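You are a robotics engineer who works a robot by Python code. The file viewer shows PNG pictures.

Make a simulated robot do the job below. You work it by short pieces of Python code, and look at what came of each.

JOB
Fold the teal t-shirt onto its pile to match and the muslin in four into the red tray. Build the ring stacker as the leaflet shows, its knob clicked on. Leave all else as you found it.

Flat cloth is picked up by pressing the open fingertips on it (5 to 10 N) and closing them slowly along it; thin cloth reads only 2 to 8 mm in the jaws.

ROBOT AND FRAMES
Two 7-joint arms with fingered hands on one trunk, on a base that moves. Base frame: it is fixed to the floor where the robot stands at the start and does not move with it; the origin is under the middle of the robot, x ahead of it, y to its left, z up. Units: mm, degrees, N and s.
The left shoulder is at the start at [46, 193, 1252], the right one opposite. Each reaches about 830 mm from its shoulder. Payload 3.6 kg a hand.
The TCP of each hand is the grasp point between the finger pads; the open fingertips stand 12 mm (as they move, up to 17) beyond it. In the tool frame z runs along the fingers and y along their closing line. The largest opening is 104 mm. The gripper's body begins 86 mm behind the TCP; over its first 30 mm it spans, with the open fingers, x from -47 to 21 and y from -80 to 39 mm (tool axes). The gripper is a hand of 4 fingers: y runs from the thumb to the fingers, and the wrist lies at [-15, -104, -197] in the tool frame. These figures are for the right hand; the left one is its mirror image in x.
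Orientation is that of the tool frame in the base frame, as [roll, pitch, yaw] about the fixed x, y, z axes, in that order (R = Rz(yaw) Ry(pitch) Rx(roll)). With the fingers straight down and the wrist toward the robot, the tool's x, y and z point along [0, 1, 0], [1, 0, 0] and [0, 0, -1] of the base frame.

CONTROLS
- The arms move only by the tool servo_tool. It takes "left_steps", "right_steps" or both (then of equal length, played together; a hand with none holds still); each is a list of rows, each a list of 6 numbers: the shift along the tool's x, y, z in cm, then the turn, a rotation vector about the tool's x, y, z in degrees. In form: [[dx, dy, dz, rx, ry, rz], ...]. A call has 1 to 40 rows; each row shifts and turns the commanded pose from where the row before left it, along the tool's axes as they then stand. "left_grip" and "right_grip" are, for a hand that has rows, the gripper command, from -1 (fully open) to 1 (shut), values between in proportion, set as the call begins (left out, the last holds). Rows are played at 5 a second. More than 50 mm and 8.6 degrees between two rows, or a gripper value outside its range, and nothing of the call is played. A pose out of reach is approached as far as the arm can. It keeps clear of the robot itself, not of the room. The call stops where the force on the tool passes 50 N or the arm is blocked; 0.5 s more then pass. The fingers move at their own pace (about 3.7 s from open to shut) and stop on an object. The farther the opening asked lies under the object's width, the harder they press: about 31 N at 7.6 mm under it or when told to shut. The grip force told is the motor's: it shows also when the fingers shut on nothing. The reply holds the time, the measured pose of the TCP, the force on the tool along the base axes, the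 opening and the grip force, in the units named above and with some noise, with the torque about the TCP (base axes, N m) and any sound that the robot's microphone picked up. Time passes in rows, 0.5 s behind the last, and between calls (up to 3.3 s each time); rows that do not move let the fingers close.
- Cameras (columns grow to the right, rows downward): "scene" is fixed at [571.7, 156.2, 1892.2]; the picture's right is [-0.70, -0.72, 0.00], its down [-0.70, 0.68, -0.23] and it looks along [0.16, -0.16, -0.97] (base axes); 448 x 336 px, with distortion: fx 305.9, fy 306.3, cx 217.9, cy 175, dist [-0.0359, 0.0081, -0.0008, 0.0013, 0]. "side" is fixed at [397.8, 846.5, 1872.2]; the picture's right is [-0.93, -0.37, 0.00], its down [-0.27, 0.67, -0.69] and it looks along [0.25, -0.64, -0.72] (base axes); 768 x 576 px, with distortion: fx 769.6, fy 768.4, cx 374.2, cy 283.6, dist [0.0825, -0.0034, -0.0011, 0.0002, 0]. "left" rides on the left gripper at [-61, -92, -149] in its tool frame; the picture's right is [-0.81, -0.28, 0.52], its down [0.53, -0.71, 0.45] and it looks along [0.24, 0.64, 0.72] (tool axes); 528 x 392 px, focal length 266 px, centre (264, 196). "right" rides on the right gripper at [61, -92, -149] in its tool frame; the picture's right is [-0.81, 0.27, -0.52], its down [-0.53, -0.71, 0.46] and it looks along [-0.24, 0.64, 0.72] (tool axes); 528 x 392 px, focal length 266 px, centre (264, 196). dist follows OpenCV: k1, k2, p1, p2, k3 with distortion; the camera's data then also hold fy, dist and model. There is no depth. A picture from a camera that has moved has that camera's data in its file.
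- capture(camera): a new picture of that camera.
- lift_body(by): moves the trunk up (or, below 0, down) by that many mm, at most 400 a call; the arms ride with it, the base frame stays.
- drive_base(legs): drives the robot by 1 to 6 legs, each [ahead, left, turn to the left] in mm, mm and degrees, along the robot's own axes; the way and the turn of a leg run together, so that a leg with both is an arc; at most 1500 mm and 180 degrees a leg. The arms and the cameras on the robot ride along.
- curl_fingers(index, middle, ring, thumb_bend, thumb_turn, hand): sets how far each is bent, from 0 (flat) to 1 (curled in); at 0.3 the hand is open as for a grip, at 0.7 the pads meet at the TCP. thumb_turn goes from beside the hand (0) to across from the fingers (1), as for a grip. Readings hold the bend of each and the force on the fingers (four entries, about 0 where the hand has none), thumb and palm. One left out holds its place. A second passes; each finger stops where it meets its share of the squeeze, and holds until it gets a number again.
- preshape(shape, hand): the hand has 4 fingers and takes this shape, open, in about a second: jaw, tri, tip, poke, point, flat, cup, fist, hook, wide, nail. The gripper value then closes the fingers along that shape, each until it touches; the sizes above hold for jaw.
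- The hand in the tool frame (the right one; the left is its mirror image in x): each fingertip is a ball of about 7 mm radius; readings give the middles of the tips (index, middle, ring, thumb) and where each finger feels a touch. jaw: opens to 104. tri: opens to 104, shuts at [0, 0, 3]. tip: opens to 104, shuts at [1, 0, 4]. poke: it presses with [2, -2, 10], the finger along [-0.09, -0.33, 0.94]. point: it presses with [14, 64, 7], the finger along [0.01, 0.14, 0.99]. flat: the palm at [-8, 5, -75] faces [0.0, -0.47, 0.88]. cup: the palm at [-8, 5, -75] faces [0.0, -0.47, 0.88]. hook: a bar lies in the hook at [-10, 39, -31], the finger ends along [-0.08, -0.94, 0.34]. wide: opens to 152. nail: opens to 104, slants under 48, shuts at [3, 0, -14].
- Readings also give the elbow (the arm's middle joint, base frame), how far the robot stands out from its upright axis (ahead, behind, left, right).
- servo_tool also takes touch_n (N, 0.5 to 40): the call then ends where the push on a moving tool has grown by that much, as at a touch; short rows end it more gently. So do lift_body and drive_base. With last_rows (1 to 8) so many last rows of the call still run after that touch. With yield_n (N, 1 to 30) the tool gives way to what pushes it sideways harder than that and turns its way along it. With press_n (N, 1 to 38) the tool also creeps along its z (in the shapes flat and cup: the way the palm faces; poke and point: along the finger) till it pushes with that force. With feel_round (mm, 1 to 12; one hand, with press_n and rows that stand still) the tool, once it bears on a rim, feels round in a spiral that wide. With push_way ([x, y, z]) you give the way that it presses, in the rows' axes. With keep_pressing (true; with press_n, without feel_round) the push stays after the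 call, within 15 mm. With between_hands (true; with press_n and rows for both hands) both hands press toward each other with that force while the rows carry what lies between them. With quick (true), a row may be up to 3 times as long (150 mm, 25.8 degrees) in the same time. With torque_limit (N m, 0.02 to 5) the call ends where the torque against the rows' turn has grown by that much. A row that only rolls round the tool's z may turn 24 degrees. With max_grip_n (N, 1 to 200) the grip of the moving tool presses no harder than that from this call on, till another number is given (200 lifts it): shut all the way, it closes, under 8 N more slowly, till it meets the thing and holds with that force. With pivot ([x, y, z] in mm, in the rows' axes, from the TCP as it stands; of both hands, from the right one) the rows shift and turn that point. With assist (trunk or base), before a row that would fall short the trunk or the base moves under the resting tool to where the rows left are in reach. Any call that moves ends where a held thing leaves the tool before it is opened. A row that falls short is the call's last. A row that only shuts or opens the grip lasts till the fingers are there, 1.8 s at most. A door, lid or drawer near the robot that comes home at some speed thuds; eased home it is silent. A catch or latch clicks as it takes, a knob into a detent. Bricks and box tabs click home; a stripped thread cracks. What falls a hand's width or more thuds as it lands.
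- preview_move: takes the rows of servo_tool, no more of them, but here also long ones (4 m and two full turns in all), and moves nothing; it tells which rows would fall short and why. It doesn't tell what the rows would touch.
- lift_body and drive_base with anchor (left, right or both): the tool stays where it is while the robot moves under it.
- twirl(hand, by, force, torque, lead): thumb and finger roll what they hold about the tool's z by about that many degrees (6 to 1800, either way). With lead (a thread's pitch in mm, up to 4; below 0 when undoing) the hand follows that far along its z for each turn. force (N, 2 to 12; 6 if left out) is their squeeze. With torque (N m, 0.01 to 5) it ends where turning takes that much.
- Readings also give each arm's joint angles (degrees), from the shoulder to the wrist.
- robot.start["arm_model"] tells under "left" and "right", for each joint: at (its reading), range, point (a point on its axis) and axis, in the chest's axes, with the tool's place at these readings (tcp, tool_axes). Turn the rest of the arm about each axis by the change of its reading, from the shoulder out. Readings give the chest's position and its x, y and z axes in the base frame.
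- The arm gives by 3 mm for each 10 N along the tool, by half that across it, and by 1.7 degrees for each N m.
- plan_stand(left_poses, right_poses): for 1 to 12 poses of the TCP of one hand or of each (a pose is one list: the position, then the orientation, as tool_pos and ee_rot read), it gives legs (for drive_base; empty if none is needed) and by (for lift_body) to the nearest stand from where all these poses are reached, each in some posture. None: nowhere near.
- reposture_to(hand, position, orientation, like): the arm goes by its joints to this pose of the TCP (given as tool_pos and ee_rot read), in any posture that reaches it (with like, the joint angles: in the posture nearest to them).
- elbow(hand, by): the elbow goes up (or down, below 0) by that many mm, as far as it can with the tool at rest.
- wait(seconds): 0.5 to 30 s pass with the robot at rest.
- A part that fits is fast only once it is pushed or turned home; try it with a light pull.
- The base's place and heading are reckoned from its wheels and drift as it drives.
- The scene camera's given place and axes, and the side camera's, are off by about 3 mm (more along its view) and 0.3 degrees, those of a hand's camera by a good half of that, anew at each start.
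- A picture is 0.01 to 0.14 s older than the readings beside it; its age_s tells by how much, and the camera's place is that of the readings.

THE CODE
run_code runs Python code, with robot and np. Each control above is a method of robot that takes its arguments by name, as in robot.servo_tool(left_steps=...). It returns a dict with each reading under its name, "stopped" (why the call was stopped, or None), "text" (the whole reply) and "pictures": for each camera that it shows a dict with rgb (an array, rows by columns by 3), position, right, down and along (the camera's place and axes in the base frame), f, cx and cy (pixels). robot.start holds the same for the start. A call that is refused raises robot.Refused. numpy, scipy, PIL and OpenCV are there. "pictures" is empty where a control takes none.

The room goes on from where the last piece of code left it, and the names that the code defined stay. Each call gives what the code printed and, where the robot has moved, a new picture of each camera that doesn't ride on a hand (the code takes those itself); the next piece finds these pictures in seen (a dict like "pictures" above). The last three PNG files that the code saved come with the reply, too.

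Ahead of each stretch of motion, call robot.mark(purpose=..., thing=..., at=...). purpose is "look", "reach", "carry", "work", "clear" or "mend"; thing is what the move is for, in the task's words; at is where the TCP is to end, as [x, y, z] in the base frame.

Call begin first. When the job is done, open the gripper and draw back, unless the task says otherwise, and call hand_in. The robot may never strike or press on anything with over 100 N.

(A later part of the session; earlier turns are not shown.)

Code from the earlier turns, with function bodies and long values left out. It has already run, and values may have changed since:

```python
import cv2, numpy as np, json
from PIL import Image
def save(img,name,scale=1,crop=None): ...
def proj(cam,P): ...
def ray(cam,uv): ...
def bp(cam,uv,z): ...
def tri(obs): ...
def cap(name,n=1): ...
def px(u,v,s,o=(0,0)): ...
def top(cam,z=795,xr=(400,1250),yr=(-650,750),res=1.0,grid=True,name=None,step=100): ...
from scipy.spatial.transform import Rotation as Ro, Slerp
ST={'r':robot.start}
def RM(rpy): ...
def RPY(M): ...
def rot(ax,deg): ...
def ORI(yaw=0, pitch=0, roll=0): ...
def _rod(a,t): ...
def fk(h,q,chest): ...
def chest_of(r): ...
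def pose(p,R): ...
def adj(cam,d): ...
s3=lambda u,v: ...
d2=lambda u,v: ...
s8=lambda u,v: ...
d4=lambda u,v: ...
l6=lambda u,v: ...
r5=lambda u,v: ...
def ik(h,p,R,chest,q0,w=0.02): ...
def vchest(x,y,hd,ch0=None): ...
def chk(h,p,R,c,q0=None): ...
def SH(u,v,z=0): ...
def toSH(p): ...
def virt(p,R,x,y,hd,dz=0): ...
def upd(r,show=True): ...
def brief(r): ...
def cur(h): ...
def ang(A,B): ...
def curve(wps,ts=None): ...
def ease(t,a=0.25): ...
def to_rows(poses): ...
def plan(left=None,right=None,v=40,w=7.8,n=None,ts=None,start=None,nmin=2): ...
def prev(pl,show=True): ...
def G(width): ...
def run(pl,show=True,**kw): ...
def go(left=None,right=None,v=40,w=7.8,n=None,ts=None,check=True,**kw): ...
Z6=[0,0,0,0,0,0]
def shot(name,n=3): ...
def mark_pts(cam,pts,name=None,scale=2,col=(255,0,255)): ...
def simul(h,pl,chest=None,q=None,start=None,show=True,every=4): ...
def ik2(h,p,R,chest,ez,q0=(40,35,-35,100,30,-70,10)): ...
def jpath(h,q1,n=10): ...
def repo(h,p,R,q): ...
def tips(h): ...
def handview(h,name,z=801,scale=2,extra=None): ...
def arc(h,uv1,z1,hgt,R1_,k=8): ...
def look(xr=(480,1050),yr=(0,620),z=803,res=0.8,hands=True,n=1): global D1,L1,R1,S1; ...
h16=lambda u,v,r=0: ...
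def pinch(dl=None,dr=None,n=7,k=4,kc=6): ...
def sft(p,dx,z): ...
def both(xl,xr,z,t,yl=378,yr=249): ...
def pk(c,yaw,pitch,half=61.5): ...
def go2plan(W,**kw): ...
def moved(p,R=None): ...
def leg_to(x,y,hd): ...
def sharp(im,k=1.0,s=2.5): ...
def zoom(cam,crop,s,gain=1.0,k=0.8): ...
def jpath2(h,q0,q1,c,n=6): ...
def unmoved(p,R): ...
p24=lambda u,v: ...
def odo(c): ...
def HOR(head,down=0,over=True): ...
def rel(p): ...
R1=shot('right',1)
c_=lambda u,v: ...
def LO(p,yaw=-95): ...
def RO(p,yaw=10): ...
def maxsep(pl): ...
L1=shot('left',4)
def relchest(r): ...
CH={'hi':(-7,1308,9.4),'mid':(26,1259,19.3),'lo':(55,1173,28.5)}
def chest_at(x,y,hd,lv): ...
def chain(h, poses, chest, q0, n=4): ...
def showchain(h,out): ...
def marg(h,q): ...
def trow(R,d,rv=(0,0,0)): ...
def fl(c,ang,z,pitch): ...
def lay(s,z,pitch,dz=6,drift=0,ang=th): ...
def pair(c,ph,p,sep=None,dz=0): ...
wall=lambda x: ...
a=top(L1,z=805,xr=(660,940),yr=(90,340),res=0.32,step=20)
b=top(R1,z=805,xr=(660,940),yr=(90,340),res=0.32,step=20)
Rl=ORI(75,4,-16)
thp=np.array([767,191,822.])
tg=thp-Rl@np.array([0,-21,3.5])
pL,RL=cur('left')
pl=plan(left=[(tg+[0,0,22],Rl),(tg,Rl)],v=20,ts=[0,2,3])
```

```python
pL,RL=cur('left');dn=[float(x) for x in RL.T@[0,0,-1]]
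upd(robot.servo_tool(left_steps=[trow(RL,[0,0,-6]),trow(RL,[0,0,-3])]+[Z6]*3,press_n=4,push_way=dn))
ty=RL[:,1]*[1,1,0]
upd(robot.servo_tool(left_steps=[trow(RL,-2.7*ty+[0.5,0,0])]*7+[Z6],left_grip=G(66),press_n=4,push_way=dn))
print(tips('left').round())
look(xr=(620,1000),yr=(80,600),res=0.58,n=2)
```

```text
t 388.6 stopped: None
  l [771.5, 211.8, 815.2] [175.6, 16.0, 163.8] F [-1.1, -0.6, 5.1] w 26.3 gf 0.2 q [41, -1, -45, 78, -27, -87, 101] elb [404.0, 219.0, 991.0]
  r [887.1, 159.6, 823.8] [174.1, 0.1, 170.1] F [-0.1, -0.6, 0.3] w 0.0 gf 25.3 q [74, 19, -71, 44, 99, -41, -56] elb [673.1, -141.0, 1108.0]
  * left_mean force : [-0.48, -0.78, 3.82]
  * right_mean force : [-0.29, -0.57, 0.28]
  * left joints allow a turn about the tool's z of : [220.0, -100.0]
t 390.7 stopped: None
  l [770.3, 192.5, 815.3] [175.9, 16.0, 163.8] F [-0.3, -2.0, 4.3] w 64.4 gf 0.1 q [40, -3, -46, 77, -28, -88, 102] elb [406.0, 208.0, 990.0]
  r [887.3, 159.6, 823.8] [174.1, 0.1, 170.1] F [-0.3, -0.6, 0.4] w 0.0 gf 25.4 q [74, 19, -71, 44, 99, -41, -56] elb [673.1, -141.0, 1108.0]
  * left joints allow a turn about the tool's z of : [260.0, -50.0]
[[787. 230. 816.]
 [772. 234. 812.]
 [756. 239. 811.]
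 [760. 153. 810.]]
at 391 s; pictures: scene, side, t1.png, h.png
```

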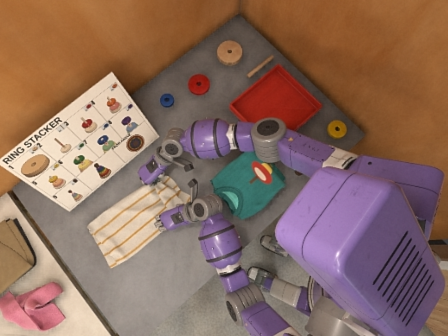

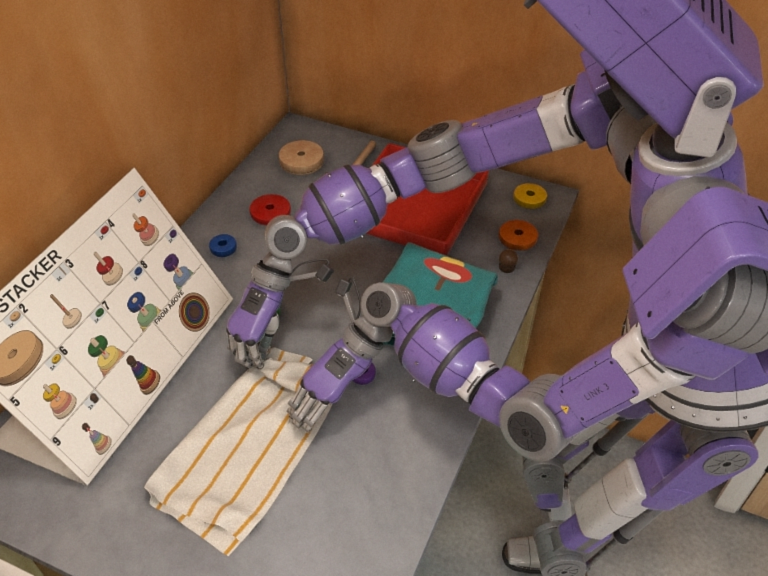

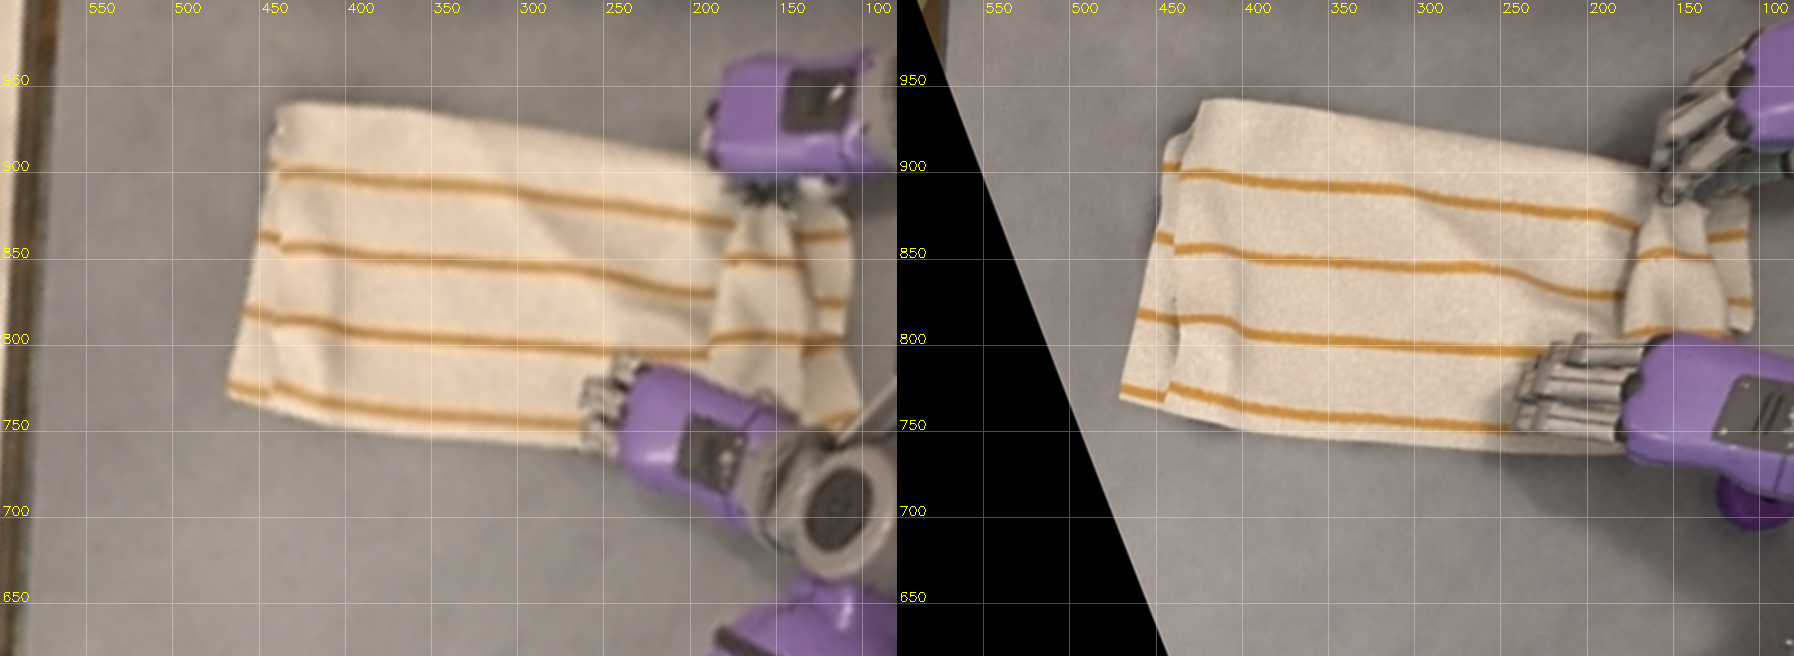

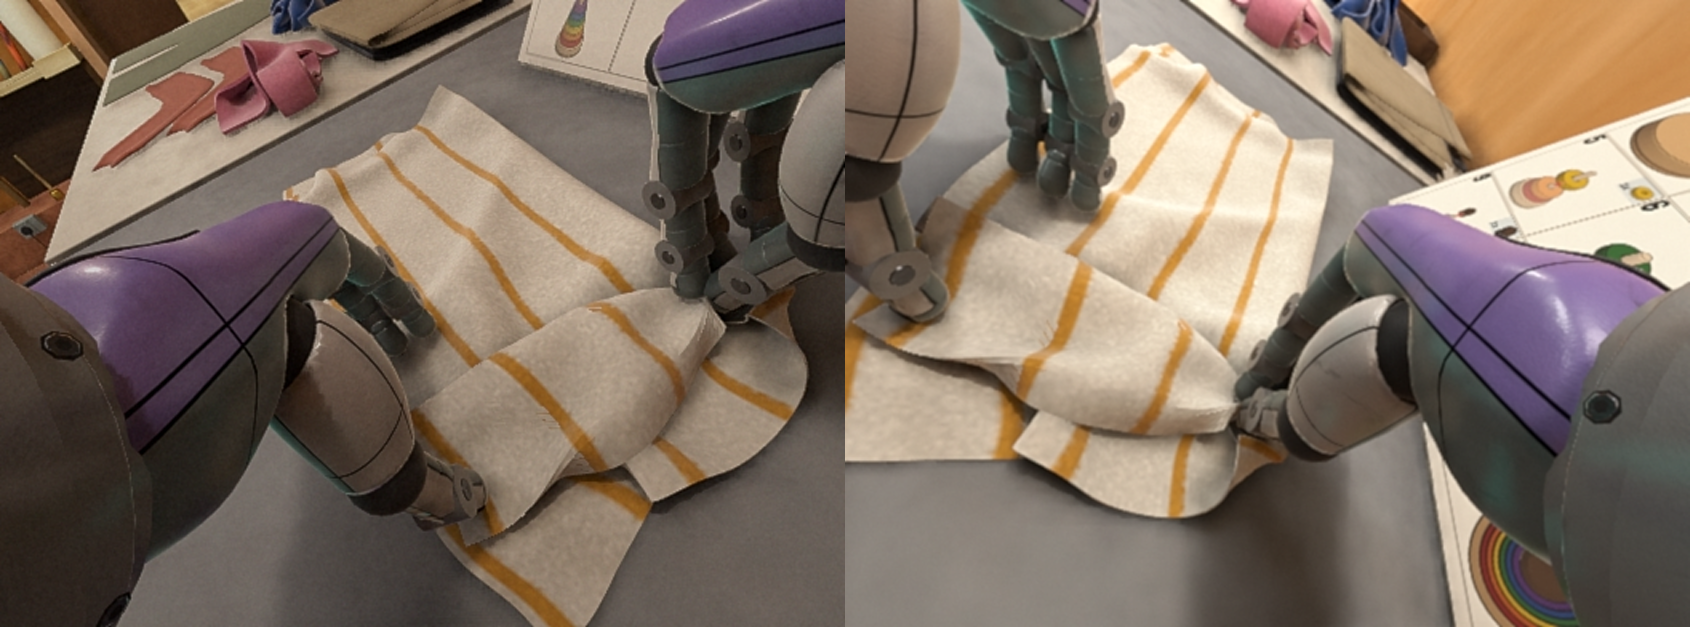

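```python
qL=ST['r']['left_joint angles'];qR=ST['r']['right_joint angles']
PLm=([773,273,813],ORI(64,0,-8));PRm=([896,251,813],ORI(88))
for st in [(325,-10,32,'lo'),(325,30,28,'lo'),(330,60,25,'lo'),(330,60,25,(42,1215,24)),(320,80,20,'lo'),(340,40,30,(42,1215,24))]:
    c=chest_at(*st);print(st)
    showchain('left',chain('left',[PLm],c,qL));showchain('right',chain('right',[PRm],c,qR))
print(robot.plan_stand(left_poses=[[*map(float,PLm[0]),*map(float,RPY(PLm[1]))]],right_poses=[[*map(float,PRm[0]),*map(float,RPY(PRm[1]))]])['text'])
```

```text
(325, -10, 32, 'lo')
    l [  56    1  -43   99  -14 -101   72] err 0.0 elbow [430. 267. 897.]
    r [ 93  30 -75  69  84 -49 -25] err 0.0 elbow [ 780. -111. 1050.]
(325, 30, 28, 'lo')
    l [  54    0  -43  102  -18 -105   74] err 0.0 elbow [441. 290. 890.]
    r [ 93  31 -75  72  85 -50 -27] err 0.0 elbow [ 771. -106. 1049.]
(330, 60, 25, 'lo')
    l [  51    0  -44  105  -21 -108   76] err 0.0 elbow [450. 306. 884.]
    r [ 92  32 -75  75  85 -51 -28] err 0.0 elbow [ 767. -105. 1047.]
(330, 60, 25, (42, 1215, 24))
    l [  46    1  -45   98  -20 -100   81] err 0.0 elbow [433. 305. 925.]
    r [ 86  28 -77  65  89 -47 -36] err 0.0 elbow [ 750.  -88. 1075.]
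(320, 80, 20, 'lo')
    l [  51    1  -42  106  -22 -110   78] err 0.0 elbow [457. 319. 883.]
    r [ 94  26 -75  69  88 -53 -35] err 0.0 elbow [ 745.  -90. 1047.]
(340, 40, 30, (42, 1215, 24))
    l [ 47   0 -47  97 -18 -98  78] err 0.0 elbow [427. 291. 927.]
    r [ 84  33 -77  71  85 -45 -30] err 0.0 elbow [ 773. -102. 1076.]
legs: [[75.0, 0.0, 0.0]]
by: -200.0
at 391 s; pictures: scene, side
```

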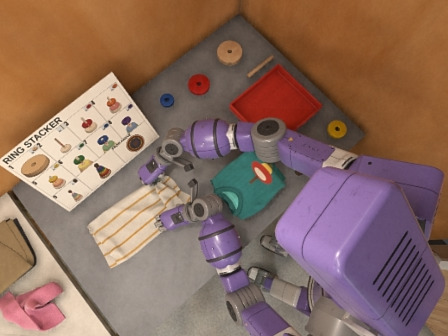

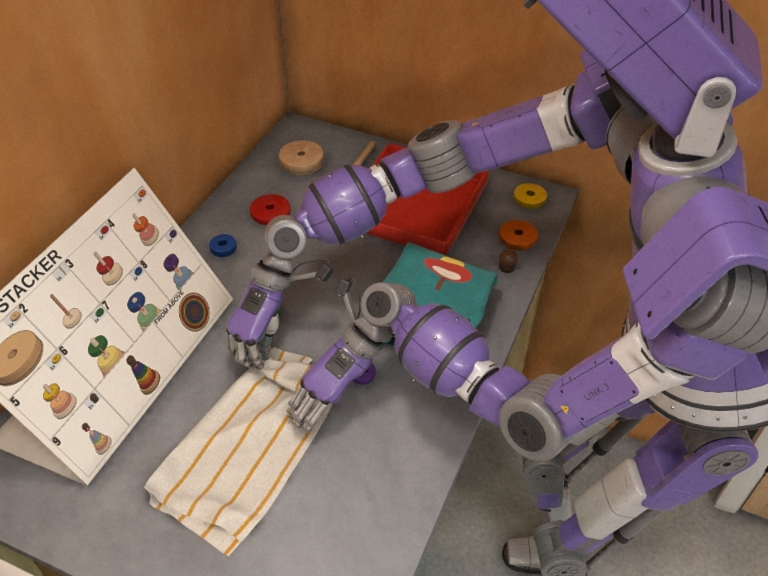

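```python
c=chest_at(335,65,25,(18,1273,17));showchain('left',chain('left',[PLm],c,qL));showchain('right',chain('right',[PRm],c,qR))
nb=(335,65,25);bx,by,bh=ST['r']['robot x, y, heading']
pL,RL=cur('left');pR,RR=cur('right')
aL=unmoved([771,268,868],ORI(64,0,-8));aR=unmoved([893,246,868],ORI(88));print(aL[0].round(),aR[0].round())
robot.mark(purpose='reach',thing='muslin (its middle, for the second fold)',at=[773,273,815])
pl=plan(left=[(pL+[0,0,18],RL),(pL+[-3,0,40],RL),aL],right=[(pR+[-1,-6,0],RR),(pR+[-3,-9,25],RR),aR],v=18,ts=[0,1.5,2.5,4.5])
assert prev(pl)
run(pl,left_grip=G(48),right_grip=G(48))
upd(robot.drive_base(legs=[leg_to(*nb)]));print(ST['r']['robot x, y, heading'])
look(xr=(680,1000),yr=(60,520),res=0.5,n=3)
a=top(L1,z=805,xr=(700,980),yr=(150,480),res=0.4,step=20);b=top(R1,z=805,xr=(700,980),yr=(150,480),res=0.4,step=20)
Image.fromarray(np.hstack([a,b])).save('d.png')
```

```text
l [ 40   1 -47  85 -19 -89  86] err 0.0 elbow [419. 301. 987.]
    r [ 75  18 -75  45  96 -45 -53] err 0.0 elbow [ 719.  -48. 1112.]
[742. 174. 868.] [863. 145. 868.]
rows 10 every row is in reach
t 392.9 stopped: stopped in row 4 (left hand): the held thing left the tool; the commanded pose is now the measured one
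  l [769.5, 193.7, 833.2] [175.6, 15.9, 163.8] F [0.1, -1.2, 0.2] w 42.1 gf 0.1 q [43, -1, -49, 81, -25, -92, 102] elb [411.0, 220.0, 994.0]
  r [886.8, 154.1, 824.5] [174.1, 0.1, 170.1] F [-0.3, -0.6, -0.4] w 48.6 gf 0.0 q [74, 21, -71, 46, 99, -41, -55] elb [673.0, -148.0, 1108.0]
  * left joints allow a turn about the tool's z of : [120.0, -100.0]
  * right joints allow a turn about the tool's z of : [10.0, -10.0]
  * stopped in row 4 (left hand) : the held thing left the tool; the commanded pose is now the measured one
t 398.4 stopped: None
  l [796.7, 291.1, 833.4] [175.6, 15.9, 167.1] F [0.2, -1.4, 0.6] w 46.4 gf 0.0 q [43, -1, -49, 81, -25, -92, 102] elb [437.0, 297.0, 994.0]
  r [916.0, 258.2, 824.6] [174.0, 0.1, 173.3] F [-0.5, -0.6, -0.2] w 48.6 gf 0.1 q [74, 21, -71, 46, 99, -41, -55] elb [720.0, -56.0, 1108.0]
[333.1, 68.3, 25.5]
at 398 s; pictures: scene, side, t1.png, h.png, d.png
```

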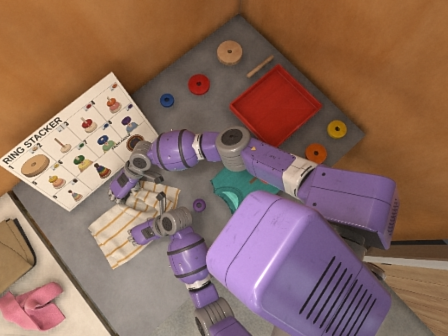

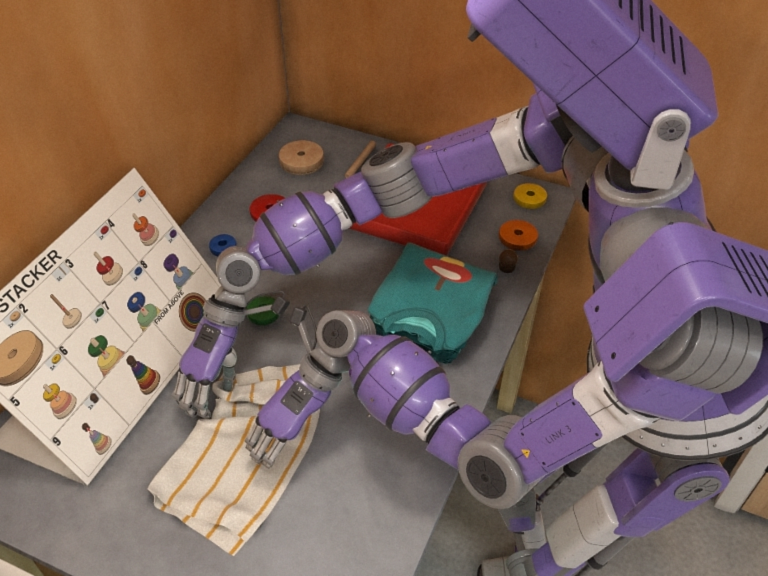

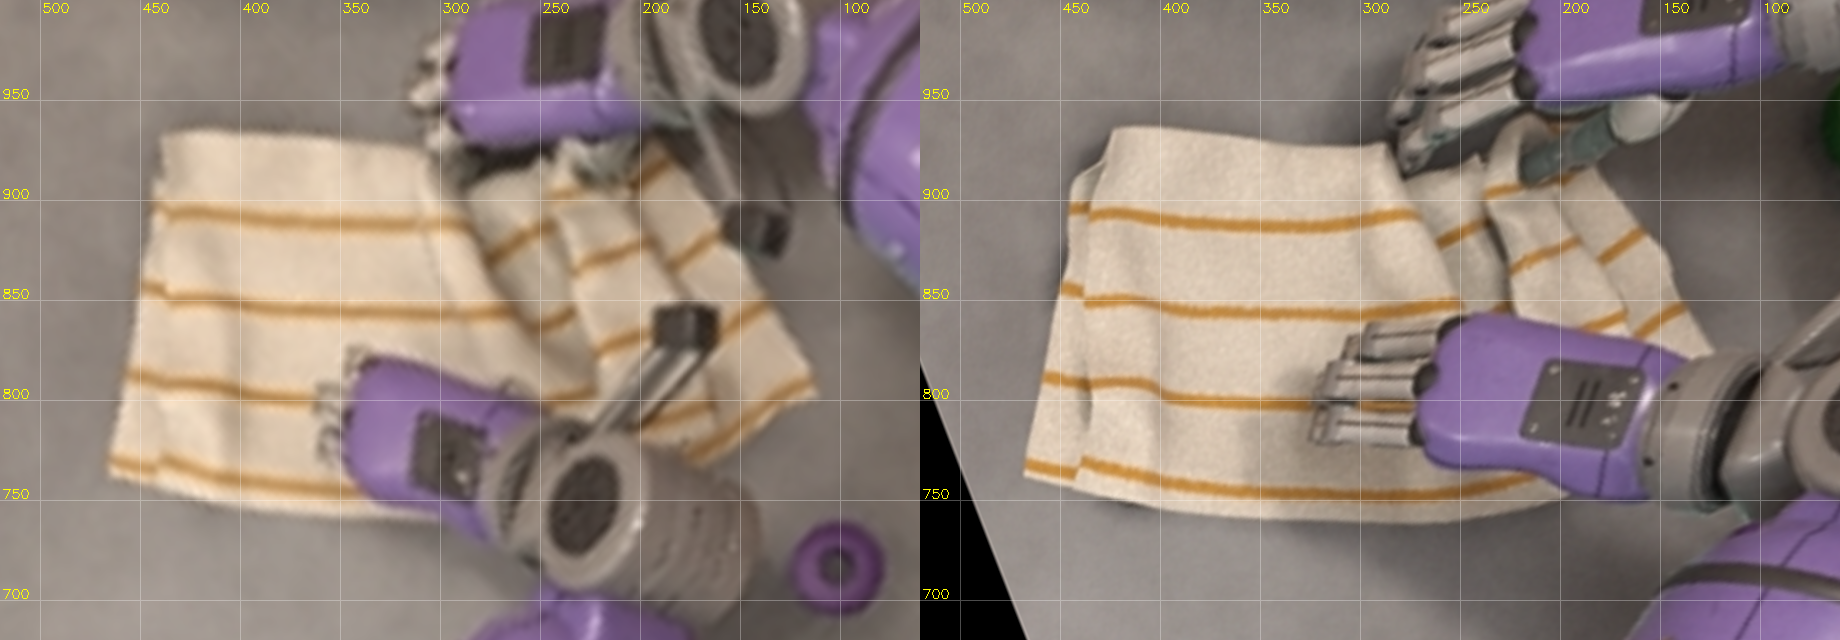

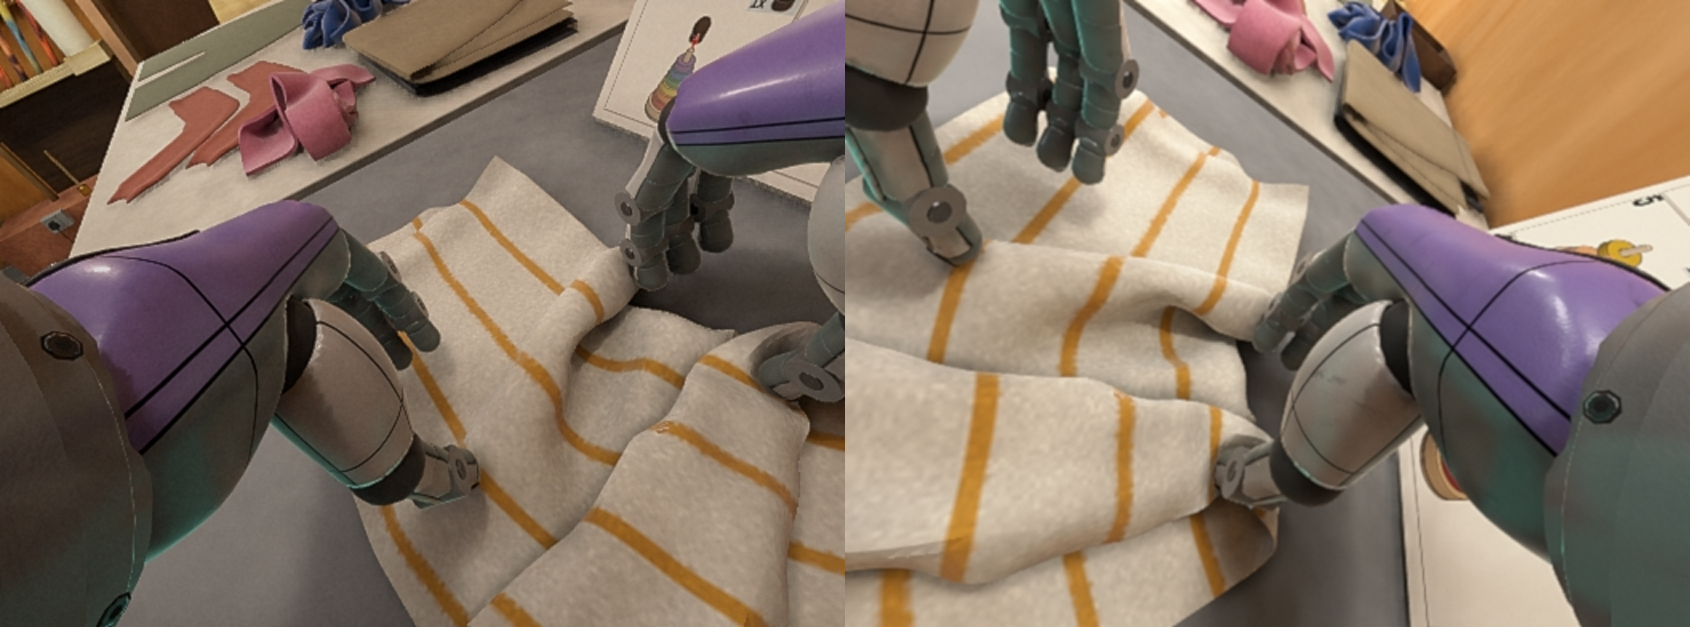

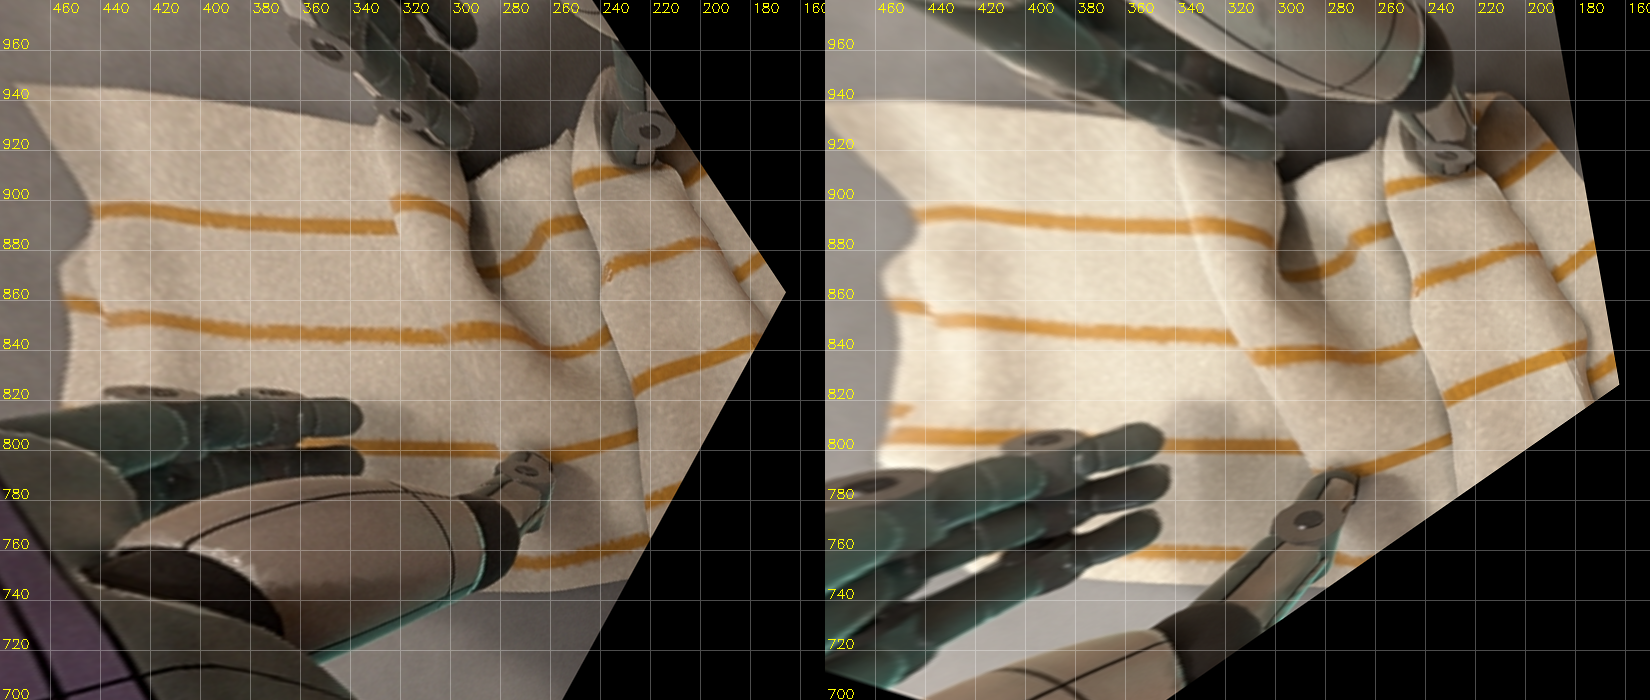

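```python
look((650,1050),(50,560),801,0.6)
```

```text
at 398 s; pictures: t1.png, h.png
```

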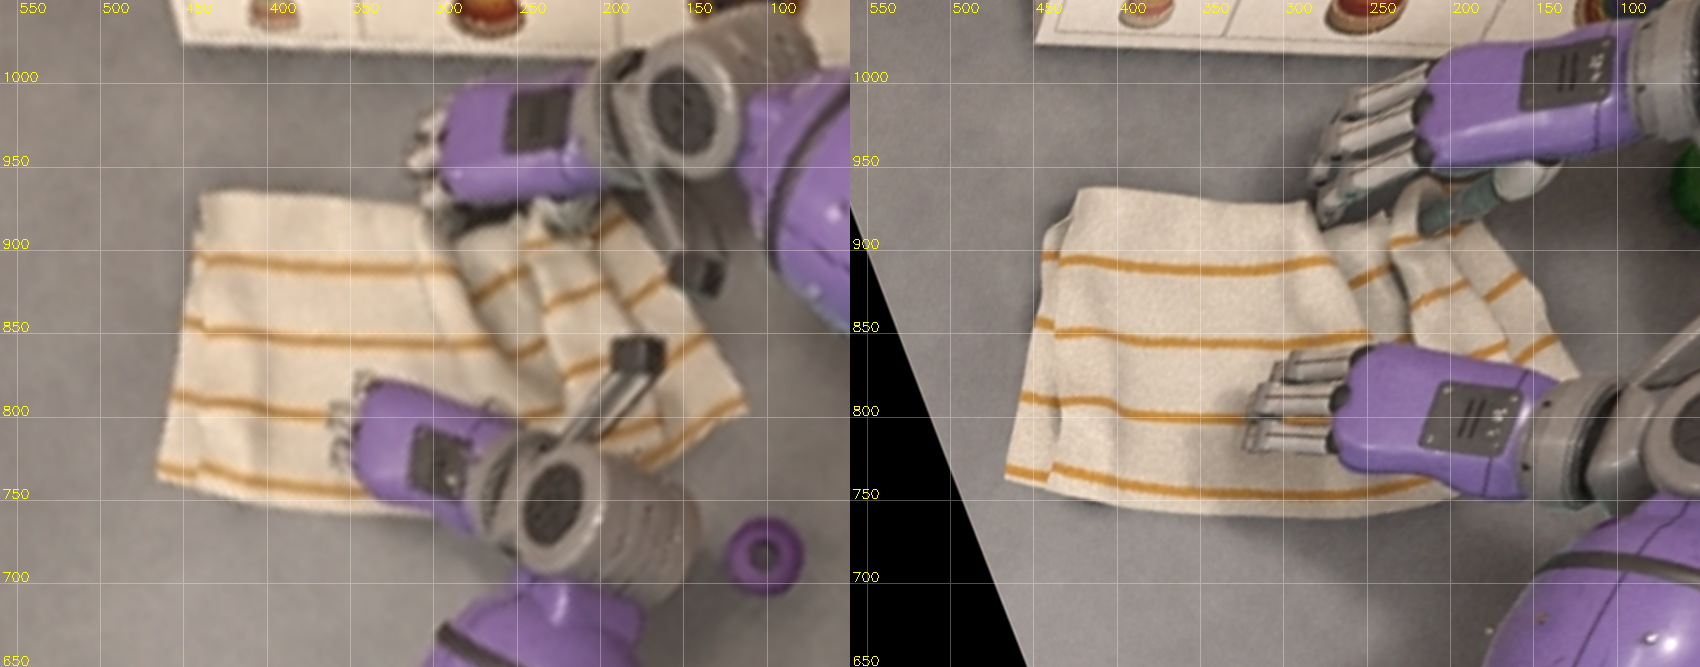

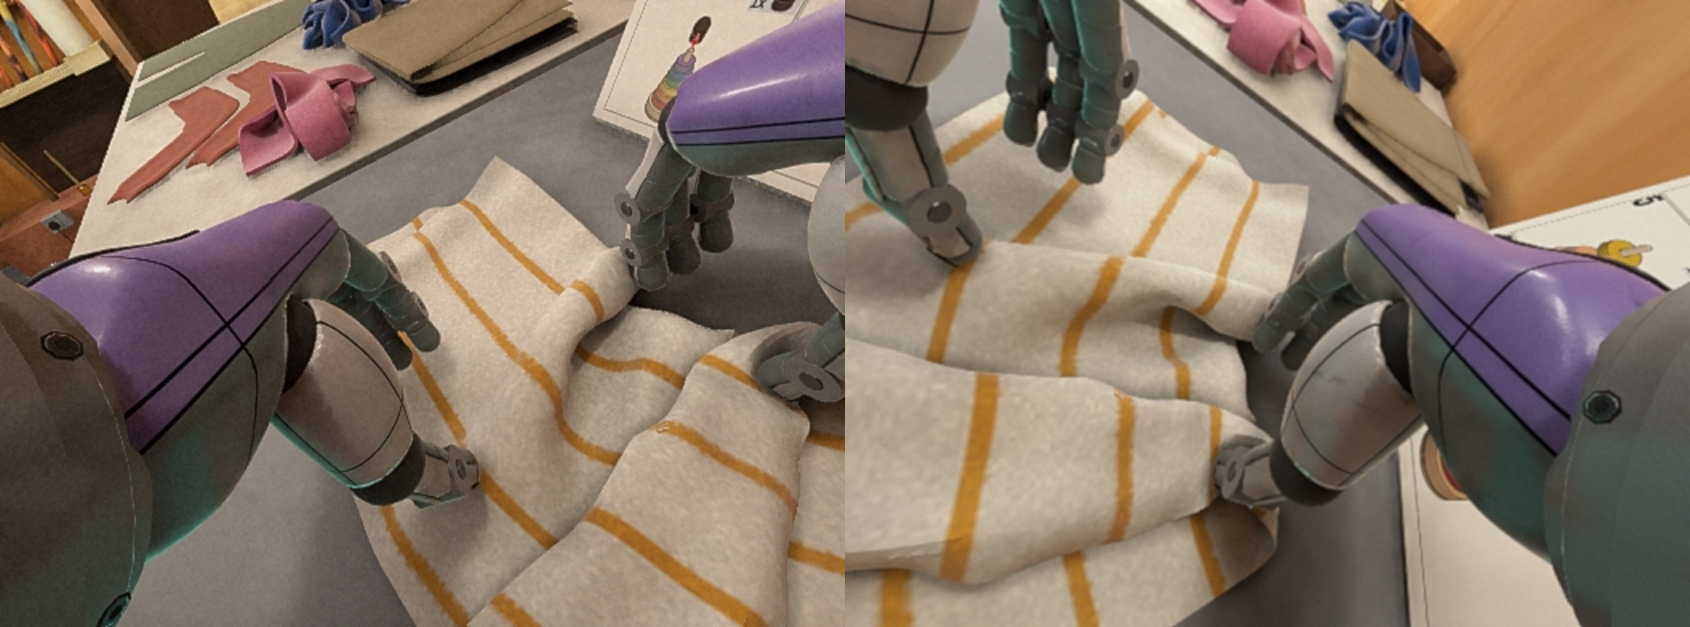

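```python
Lc=odo(L1);Rc=odo(R1)
for n,(u,v,z) in {'pleat nose near':(468,622,808),'pleat nose st3':(590,512,812),'pleat nose st2':(660,427,815),'pleat nose st1':(705,358,818),'edge a':(355,505,803),'edge b':(380,570,803),'edge c':(420,622,803),'stripe4':(440,595,804),'st3 valley':(555,545,804),'st2 valley':(615,462,804),'st1 valley':(683,380,804),'st1 cavity':(582,350,804),'fold valley':(733,333,803),'fold valley2':(640,308,803)}.items():
    print(n,bp(Lc,h16(u,v),z).round())
print(tips('left').round(),tips('right').round())
ch=chest_of(ST['r'])
out=chain('right',[((905,235,850),ORI(90,3,3)),((892,188,822),ORI(100,0,4)),((903,120,816),ORI(80,0,4)),((905,200,850),ORI(88,0,6)),((906,255,814),ORI(93,0,8))],ch,ST['r']['right_joint angles']);showchain('right',out)
out=chain('left',[((770,273,814),ORI(87,0,-8))],ch,ST['r']['left_joint angles']);showchain('left',out)
a=top(Lc,z=804,xr=(700,980),yr=(60,480),res=0.5,step=50);b=top(Rc,z=804,xr=(700,980),yr=(60,480),res=0.5,step=50)
Image.fromarray(np.hstack([a,b])).save('t2.png')
```

```text
pleat nose near [768. 220. 808.]
pleat nose st3 [825. 225. 812.]
pleat nose st2 [867. 235. 815.]
pleat nose st1 [901. 246. 818.]
edge a [743. 283. 803.]
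edge b [744. 253. 803.]
edge c [751. 230. 803.]
stripe4 [762. 233. 804.]
st3 valley [808. 225. 804.]
st2 valley [847. 237. 804.]
st1 valley [895. 248. 804.]
st1 cavity [873. 286. 804.]
fold valley [929. 253. 803.]
fold valley2 [912. 289. 803.]
[[809. 319. 833.]
 [794. 324. 829.]
 [778. 327. 827.]
 [791. 260. 829.]] [[914. 289. 824.]
 [930. 288. 824.]
 [947. 287. 828.]
 [911. 227. 819.]]
    r [ 76  24 -71  50 101 -51 -57] err 0.0 elbow [ 730.  -71. 1123.]
    r [ 74  25 -71  46 104 -59 -71] err 0.0 elbow [ 726.  -81. 1115.]
    r [ 69  41 -72  65  99 -44 -48] err 0.0 elbow [ 715. -171. 1116.]
    r [ 76  28 -72  52 101 -54 -53] err 0.0 elbow [ 732.  -93. 1126.]
    r [ 80   4 -67  11 106 -59 -78] err 7.6 elbow [ 707.   35. 1133.]
    l [  43   -7  -46   74  -25 -100  105] err 0.0 elbow [450. 269. 999.]
at 398 s; pictures: t2.png
```

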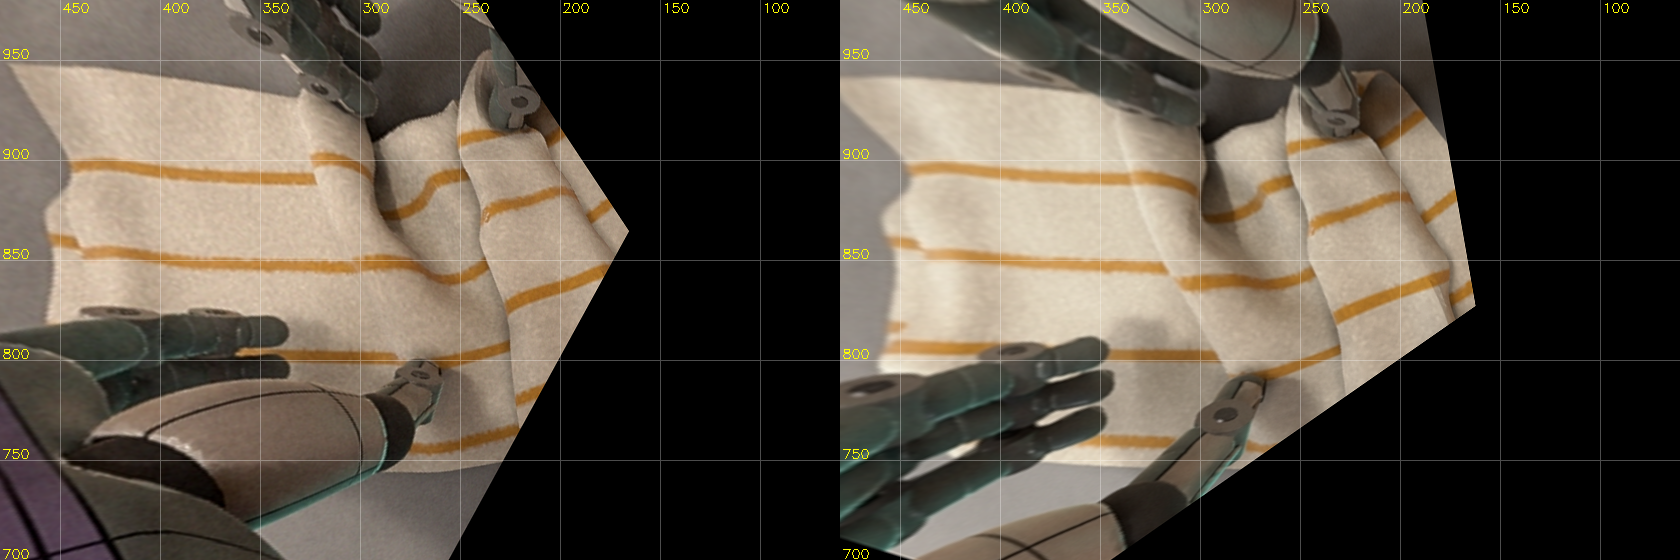

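```python
def camp(h,p,R): return np.array(p,float)+R@np.array([61 if h=='right' else -61,-92,-149])
def camd(pl):
    P={h:list(cur(h)) for h in ('left','right')};ds=[]
    N=len(next(iter(pl.values())))
    for i in range(N):
        for h in P:
            if h+'_steps' not in pl: continue
            row=pl[h+'_steps'][i];P[h][0]=P[h][0]+P[h][1]@np.array(row[:3])*10;P[h][1]=P[h][1]@Ro.from_rotvec(np.radians(row[3:])).as_matrix()
        ds.append(np.linalg.norm(camp('left',*P['left'])-camp('right',*P['right'])))
    return np.round(ds)
pl=plan(left=[((786,284,835),ORI(81,3,-13)),((773,274,828),ORI(86,0,-9)),((771,272,819),ORI(87,0,-8))],right=[((917,252,850),ORI(86,5,1)),((895,205,850),ORI(96,0,4)),((885,188,828),ORI(100,0,5))],v=30)
print(camd(pl));prev(pl)
print(CH)
for lv in ['mid',(38,1230,CH['mid'][2]*0.6+CH['lo'][2]*0.4),'lo']:
    c=chest_at(*ST['r']['robot x, y, heading'],lv)
    showchain('right',chain('right',[((906,255,814),ORI(93,0,8)),((906,255,990),ORI(93,0,8))],c,[76,28,-72,52,101,-54,-53]))
    showchain('left',chain('left',[((771,272,814),ORI(87,0,-8)),((771,272,990),ORI(87,0,-8))],c,ST['r']['left_joint angles']))
```

```text
[ 60.  67.  77.  89.  98. 101.]
rows 6 every row is in reach
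{'hi': (-7, 1308, 9.4), 'mid': (26, 1259, 19.3), 'lo': (55, 1173, 28.5)}
    r [ 83   5 -67  12 106 -62 -76] err 0.6 elbow [ 715.   36. 1124.]
    r [ 94  26 -71  57 102 -68 -42] err 0.0 elbow [ 761.  -63. 1182.]
    l [  45   -8  -46   77  -25 -103  103] err 0.0 elbow [453. 270. 984.]
    l [  45  -23  -30   97  -50 -115   71] err 8.8 elbow [ 480.  202. 1010.]
    r [ 85  19 -71  42 102 -59 -58] err 0.0 elbow [ 745.  -31. 1087.]
    r [ 99  29 -70  63 101 -70 -37] err 0.0 elbow [ 775.  -73. 1163.]
    l [  48   -7  -46   85  -27 -109  100] err 0.0 elbow [459. 275. 952.]
    l [  47  -23  -31  104  -52 -115   67] err 23.1 elbow [484. 203. 976.]
    r [ 93  28 -71  61  98 -61 -44] err 0.0 elbow [ 772.  -69. 1046.]
    r [109  31 -68  70 101 -75 -30] err 0.0 elbow [ 793.  -81. 1126.]
    l [  49  -13  -39   95  -39 -115   87] err 0.0 elbow [469. 247. 892.]
    l [  52  -23  -35  114  -57 -115   61] err 49.2 elbow [496. 207. 916.]
at 398 s; pictures: scene, side
```

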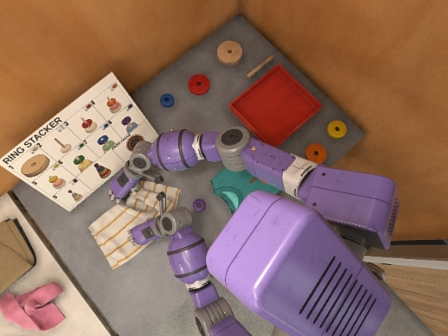

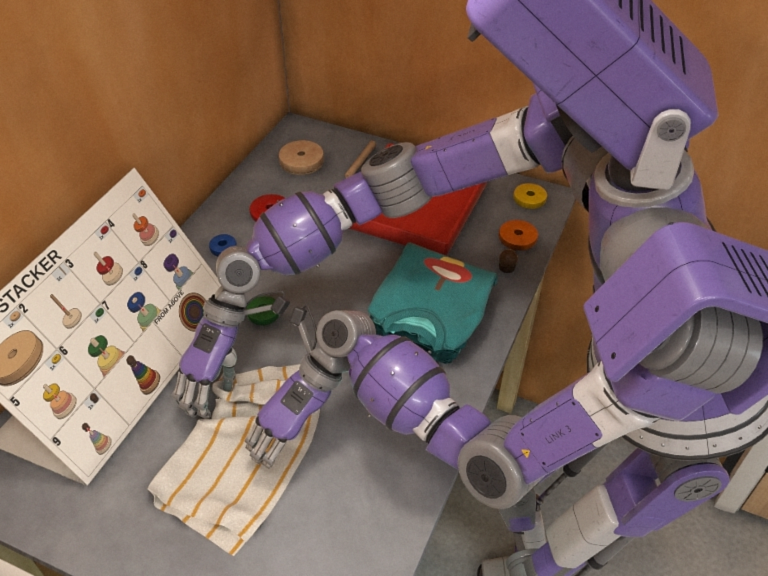

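```python
robot.mark(purpose='mend',thing='muslin (ridge at the fold)',at=[885,188,822])
r=run(pl)
look((650,1050),(50,560),803,0.6)
```

```text
t 400.1 stopped: None
  l [771.4, 272.1, 818.8] [-179.8, 8.0, 176.9] F [-0.1, -0.6, 0.3] w 46.4 gf 0.0 q [48, -3, -55, 75, -14, -104, 111] elb [463.0, 297.0, 1010.0]
  r [885.0, 187.9, 827.7] [-179.8, -4.9, -169.9] F [-0.6, -0.5, 0.0] w 48.6 gf 0.0 q [74, 27, -71, 49, 104, -59, -68] elb [728.0, -88.0, 1117.0]
  * left joints allow a turn about the tool's z of : [130.0, -80.0]
  * right joints allow a turn about the tool's z of : [60.0, -10.0]
at 400 s; pictures: scene, side, t1.png, h.png
```

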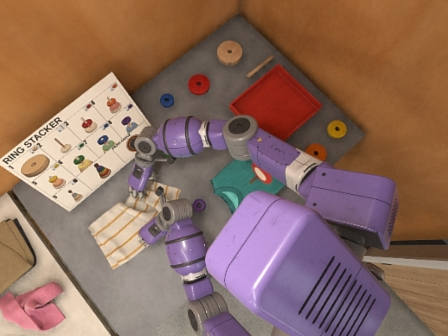

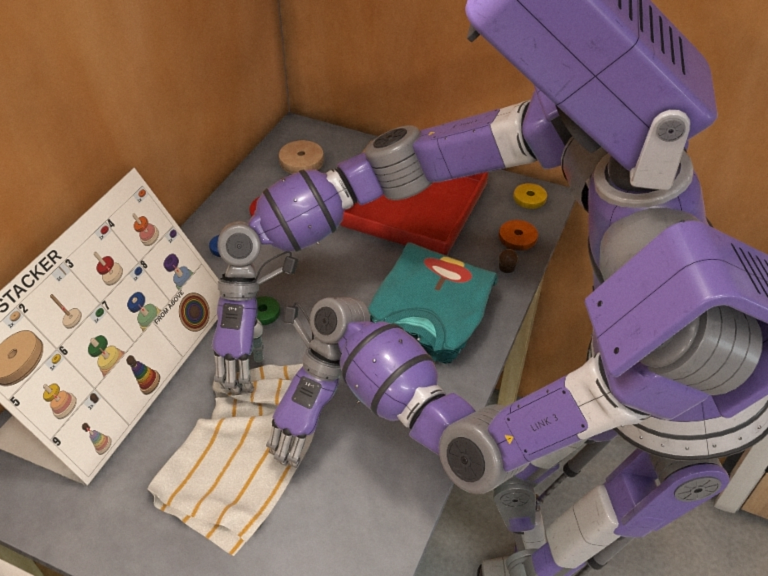

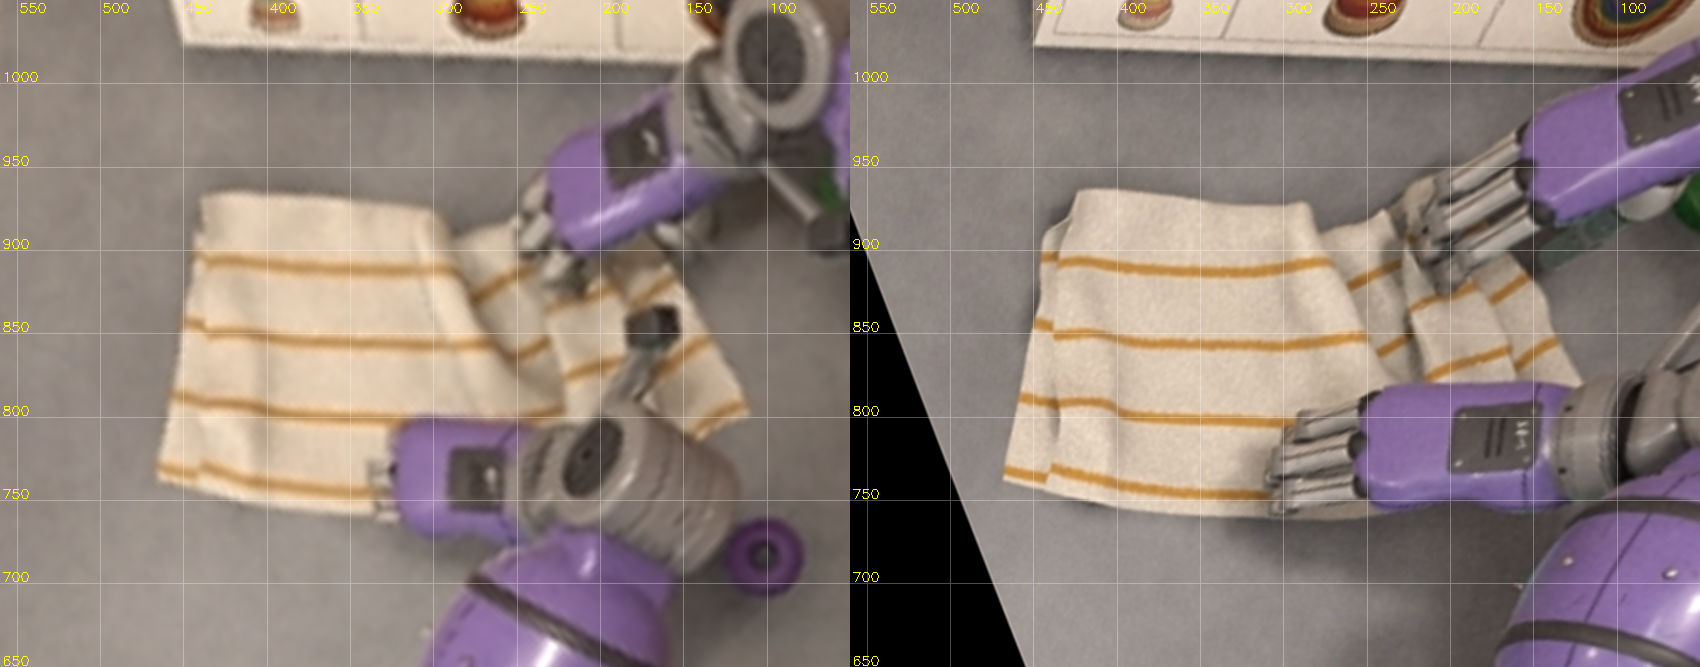

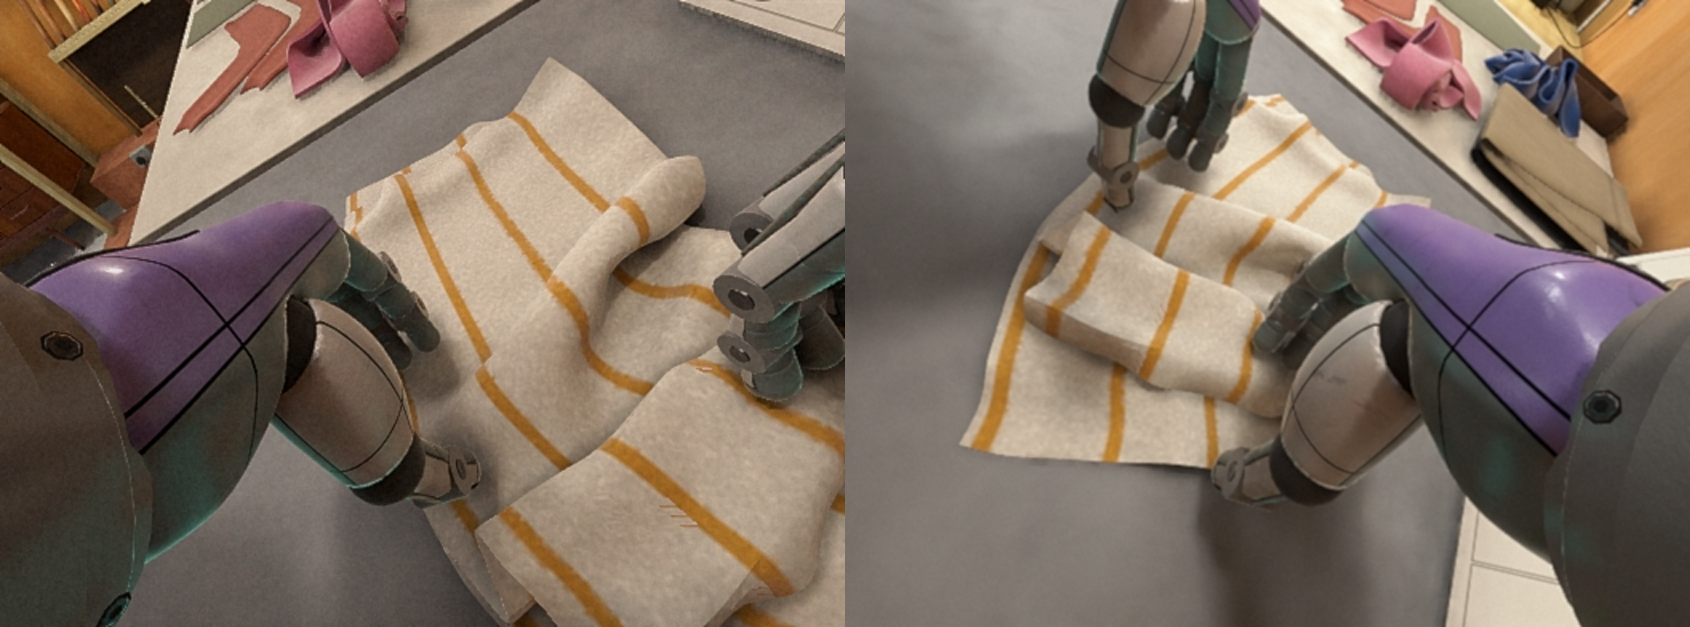

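```python
pL,RL=cur('left');pR,RR=cur('right')
robot.mark(purpose='mend',thing='muslin (draw the ridge flat)',at=[862,133,817])
p1=pR+[0,0,-9]
pl=plan(right=[((876,158,p1[2]),ORI(90,0,5)),((861,132,p1[2]),ORI(80,0,5))],start={'right':(p1,RR)},v=14)
rs=[trow(RR,[0,0,-9])]+[Z6]*3+pl['right_steps'];ls=[trow(RL,[0,0,-4])]+[Z6]*(len(rs)-1)
print(len(rs))
r=upd(robot.servo_tool(left_steps=ls,right_steps=rs,press_n=4))
look((650,1050),(50,560),803,0.6)
```

```text
10
t 402.6 stopped: None
  l [771.1, 272.8, 813.7] [179.9, 8.0, 177.0] F [-0.2, -1.4, 4.4] w 47.7 gf 0.0 q [48, -3, -55, 74, -14, -103, 112] elb [463.0, 296.0, 1009.0]
  r [860.9, 133.0, 813.7] [179.7, -5.0, 170.0] F [0.0, 0.6, 4.9] w 48.2 gf 0.0 q [66, 44, -73, 76, 92, -40, -37] elb [707.0, -188.0, 1114.0]
  * left joints allow a turn about the tool's z of : [130.0, -70.0]
  * right joints allow a turn about the tool's z of : [10.0, -60.0]
at 403 s; pictures: scene, side, t1.png, h.png
```

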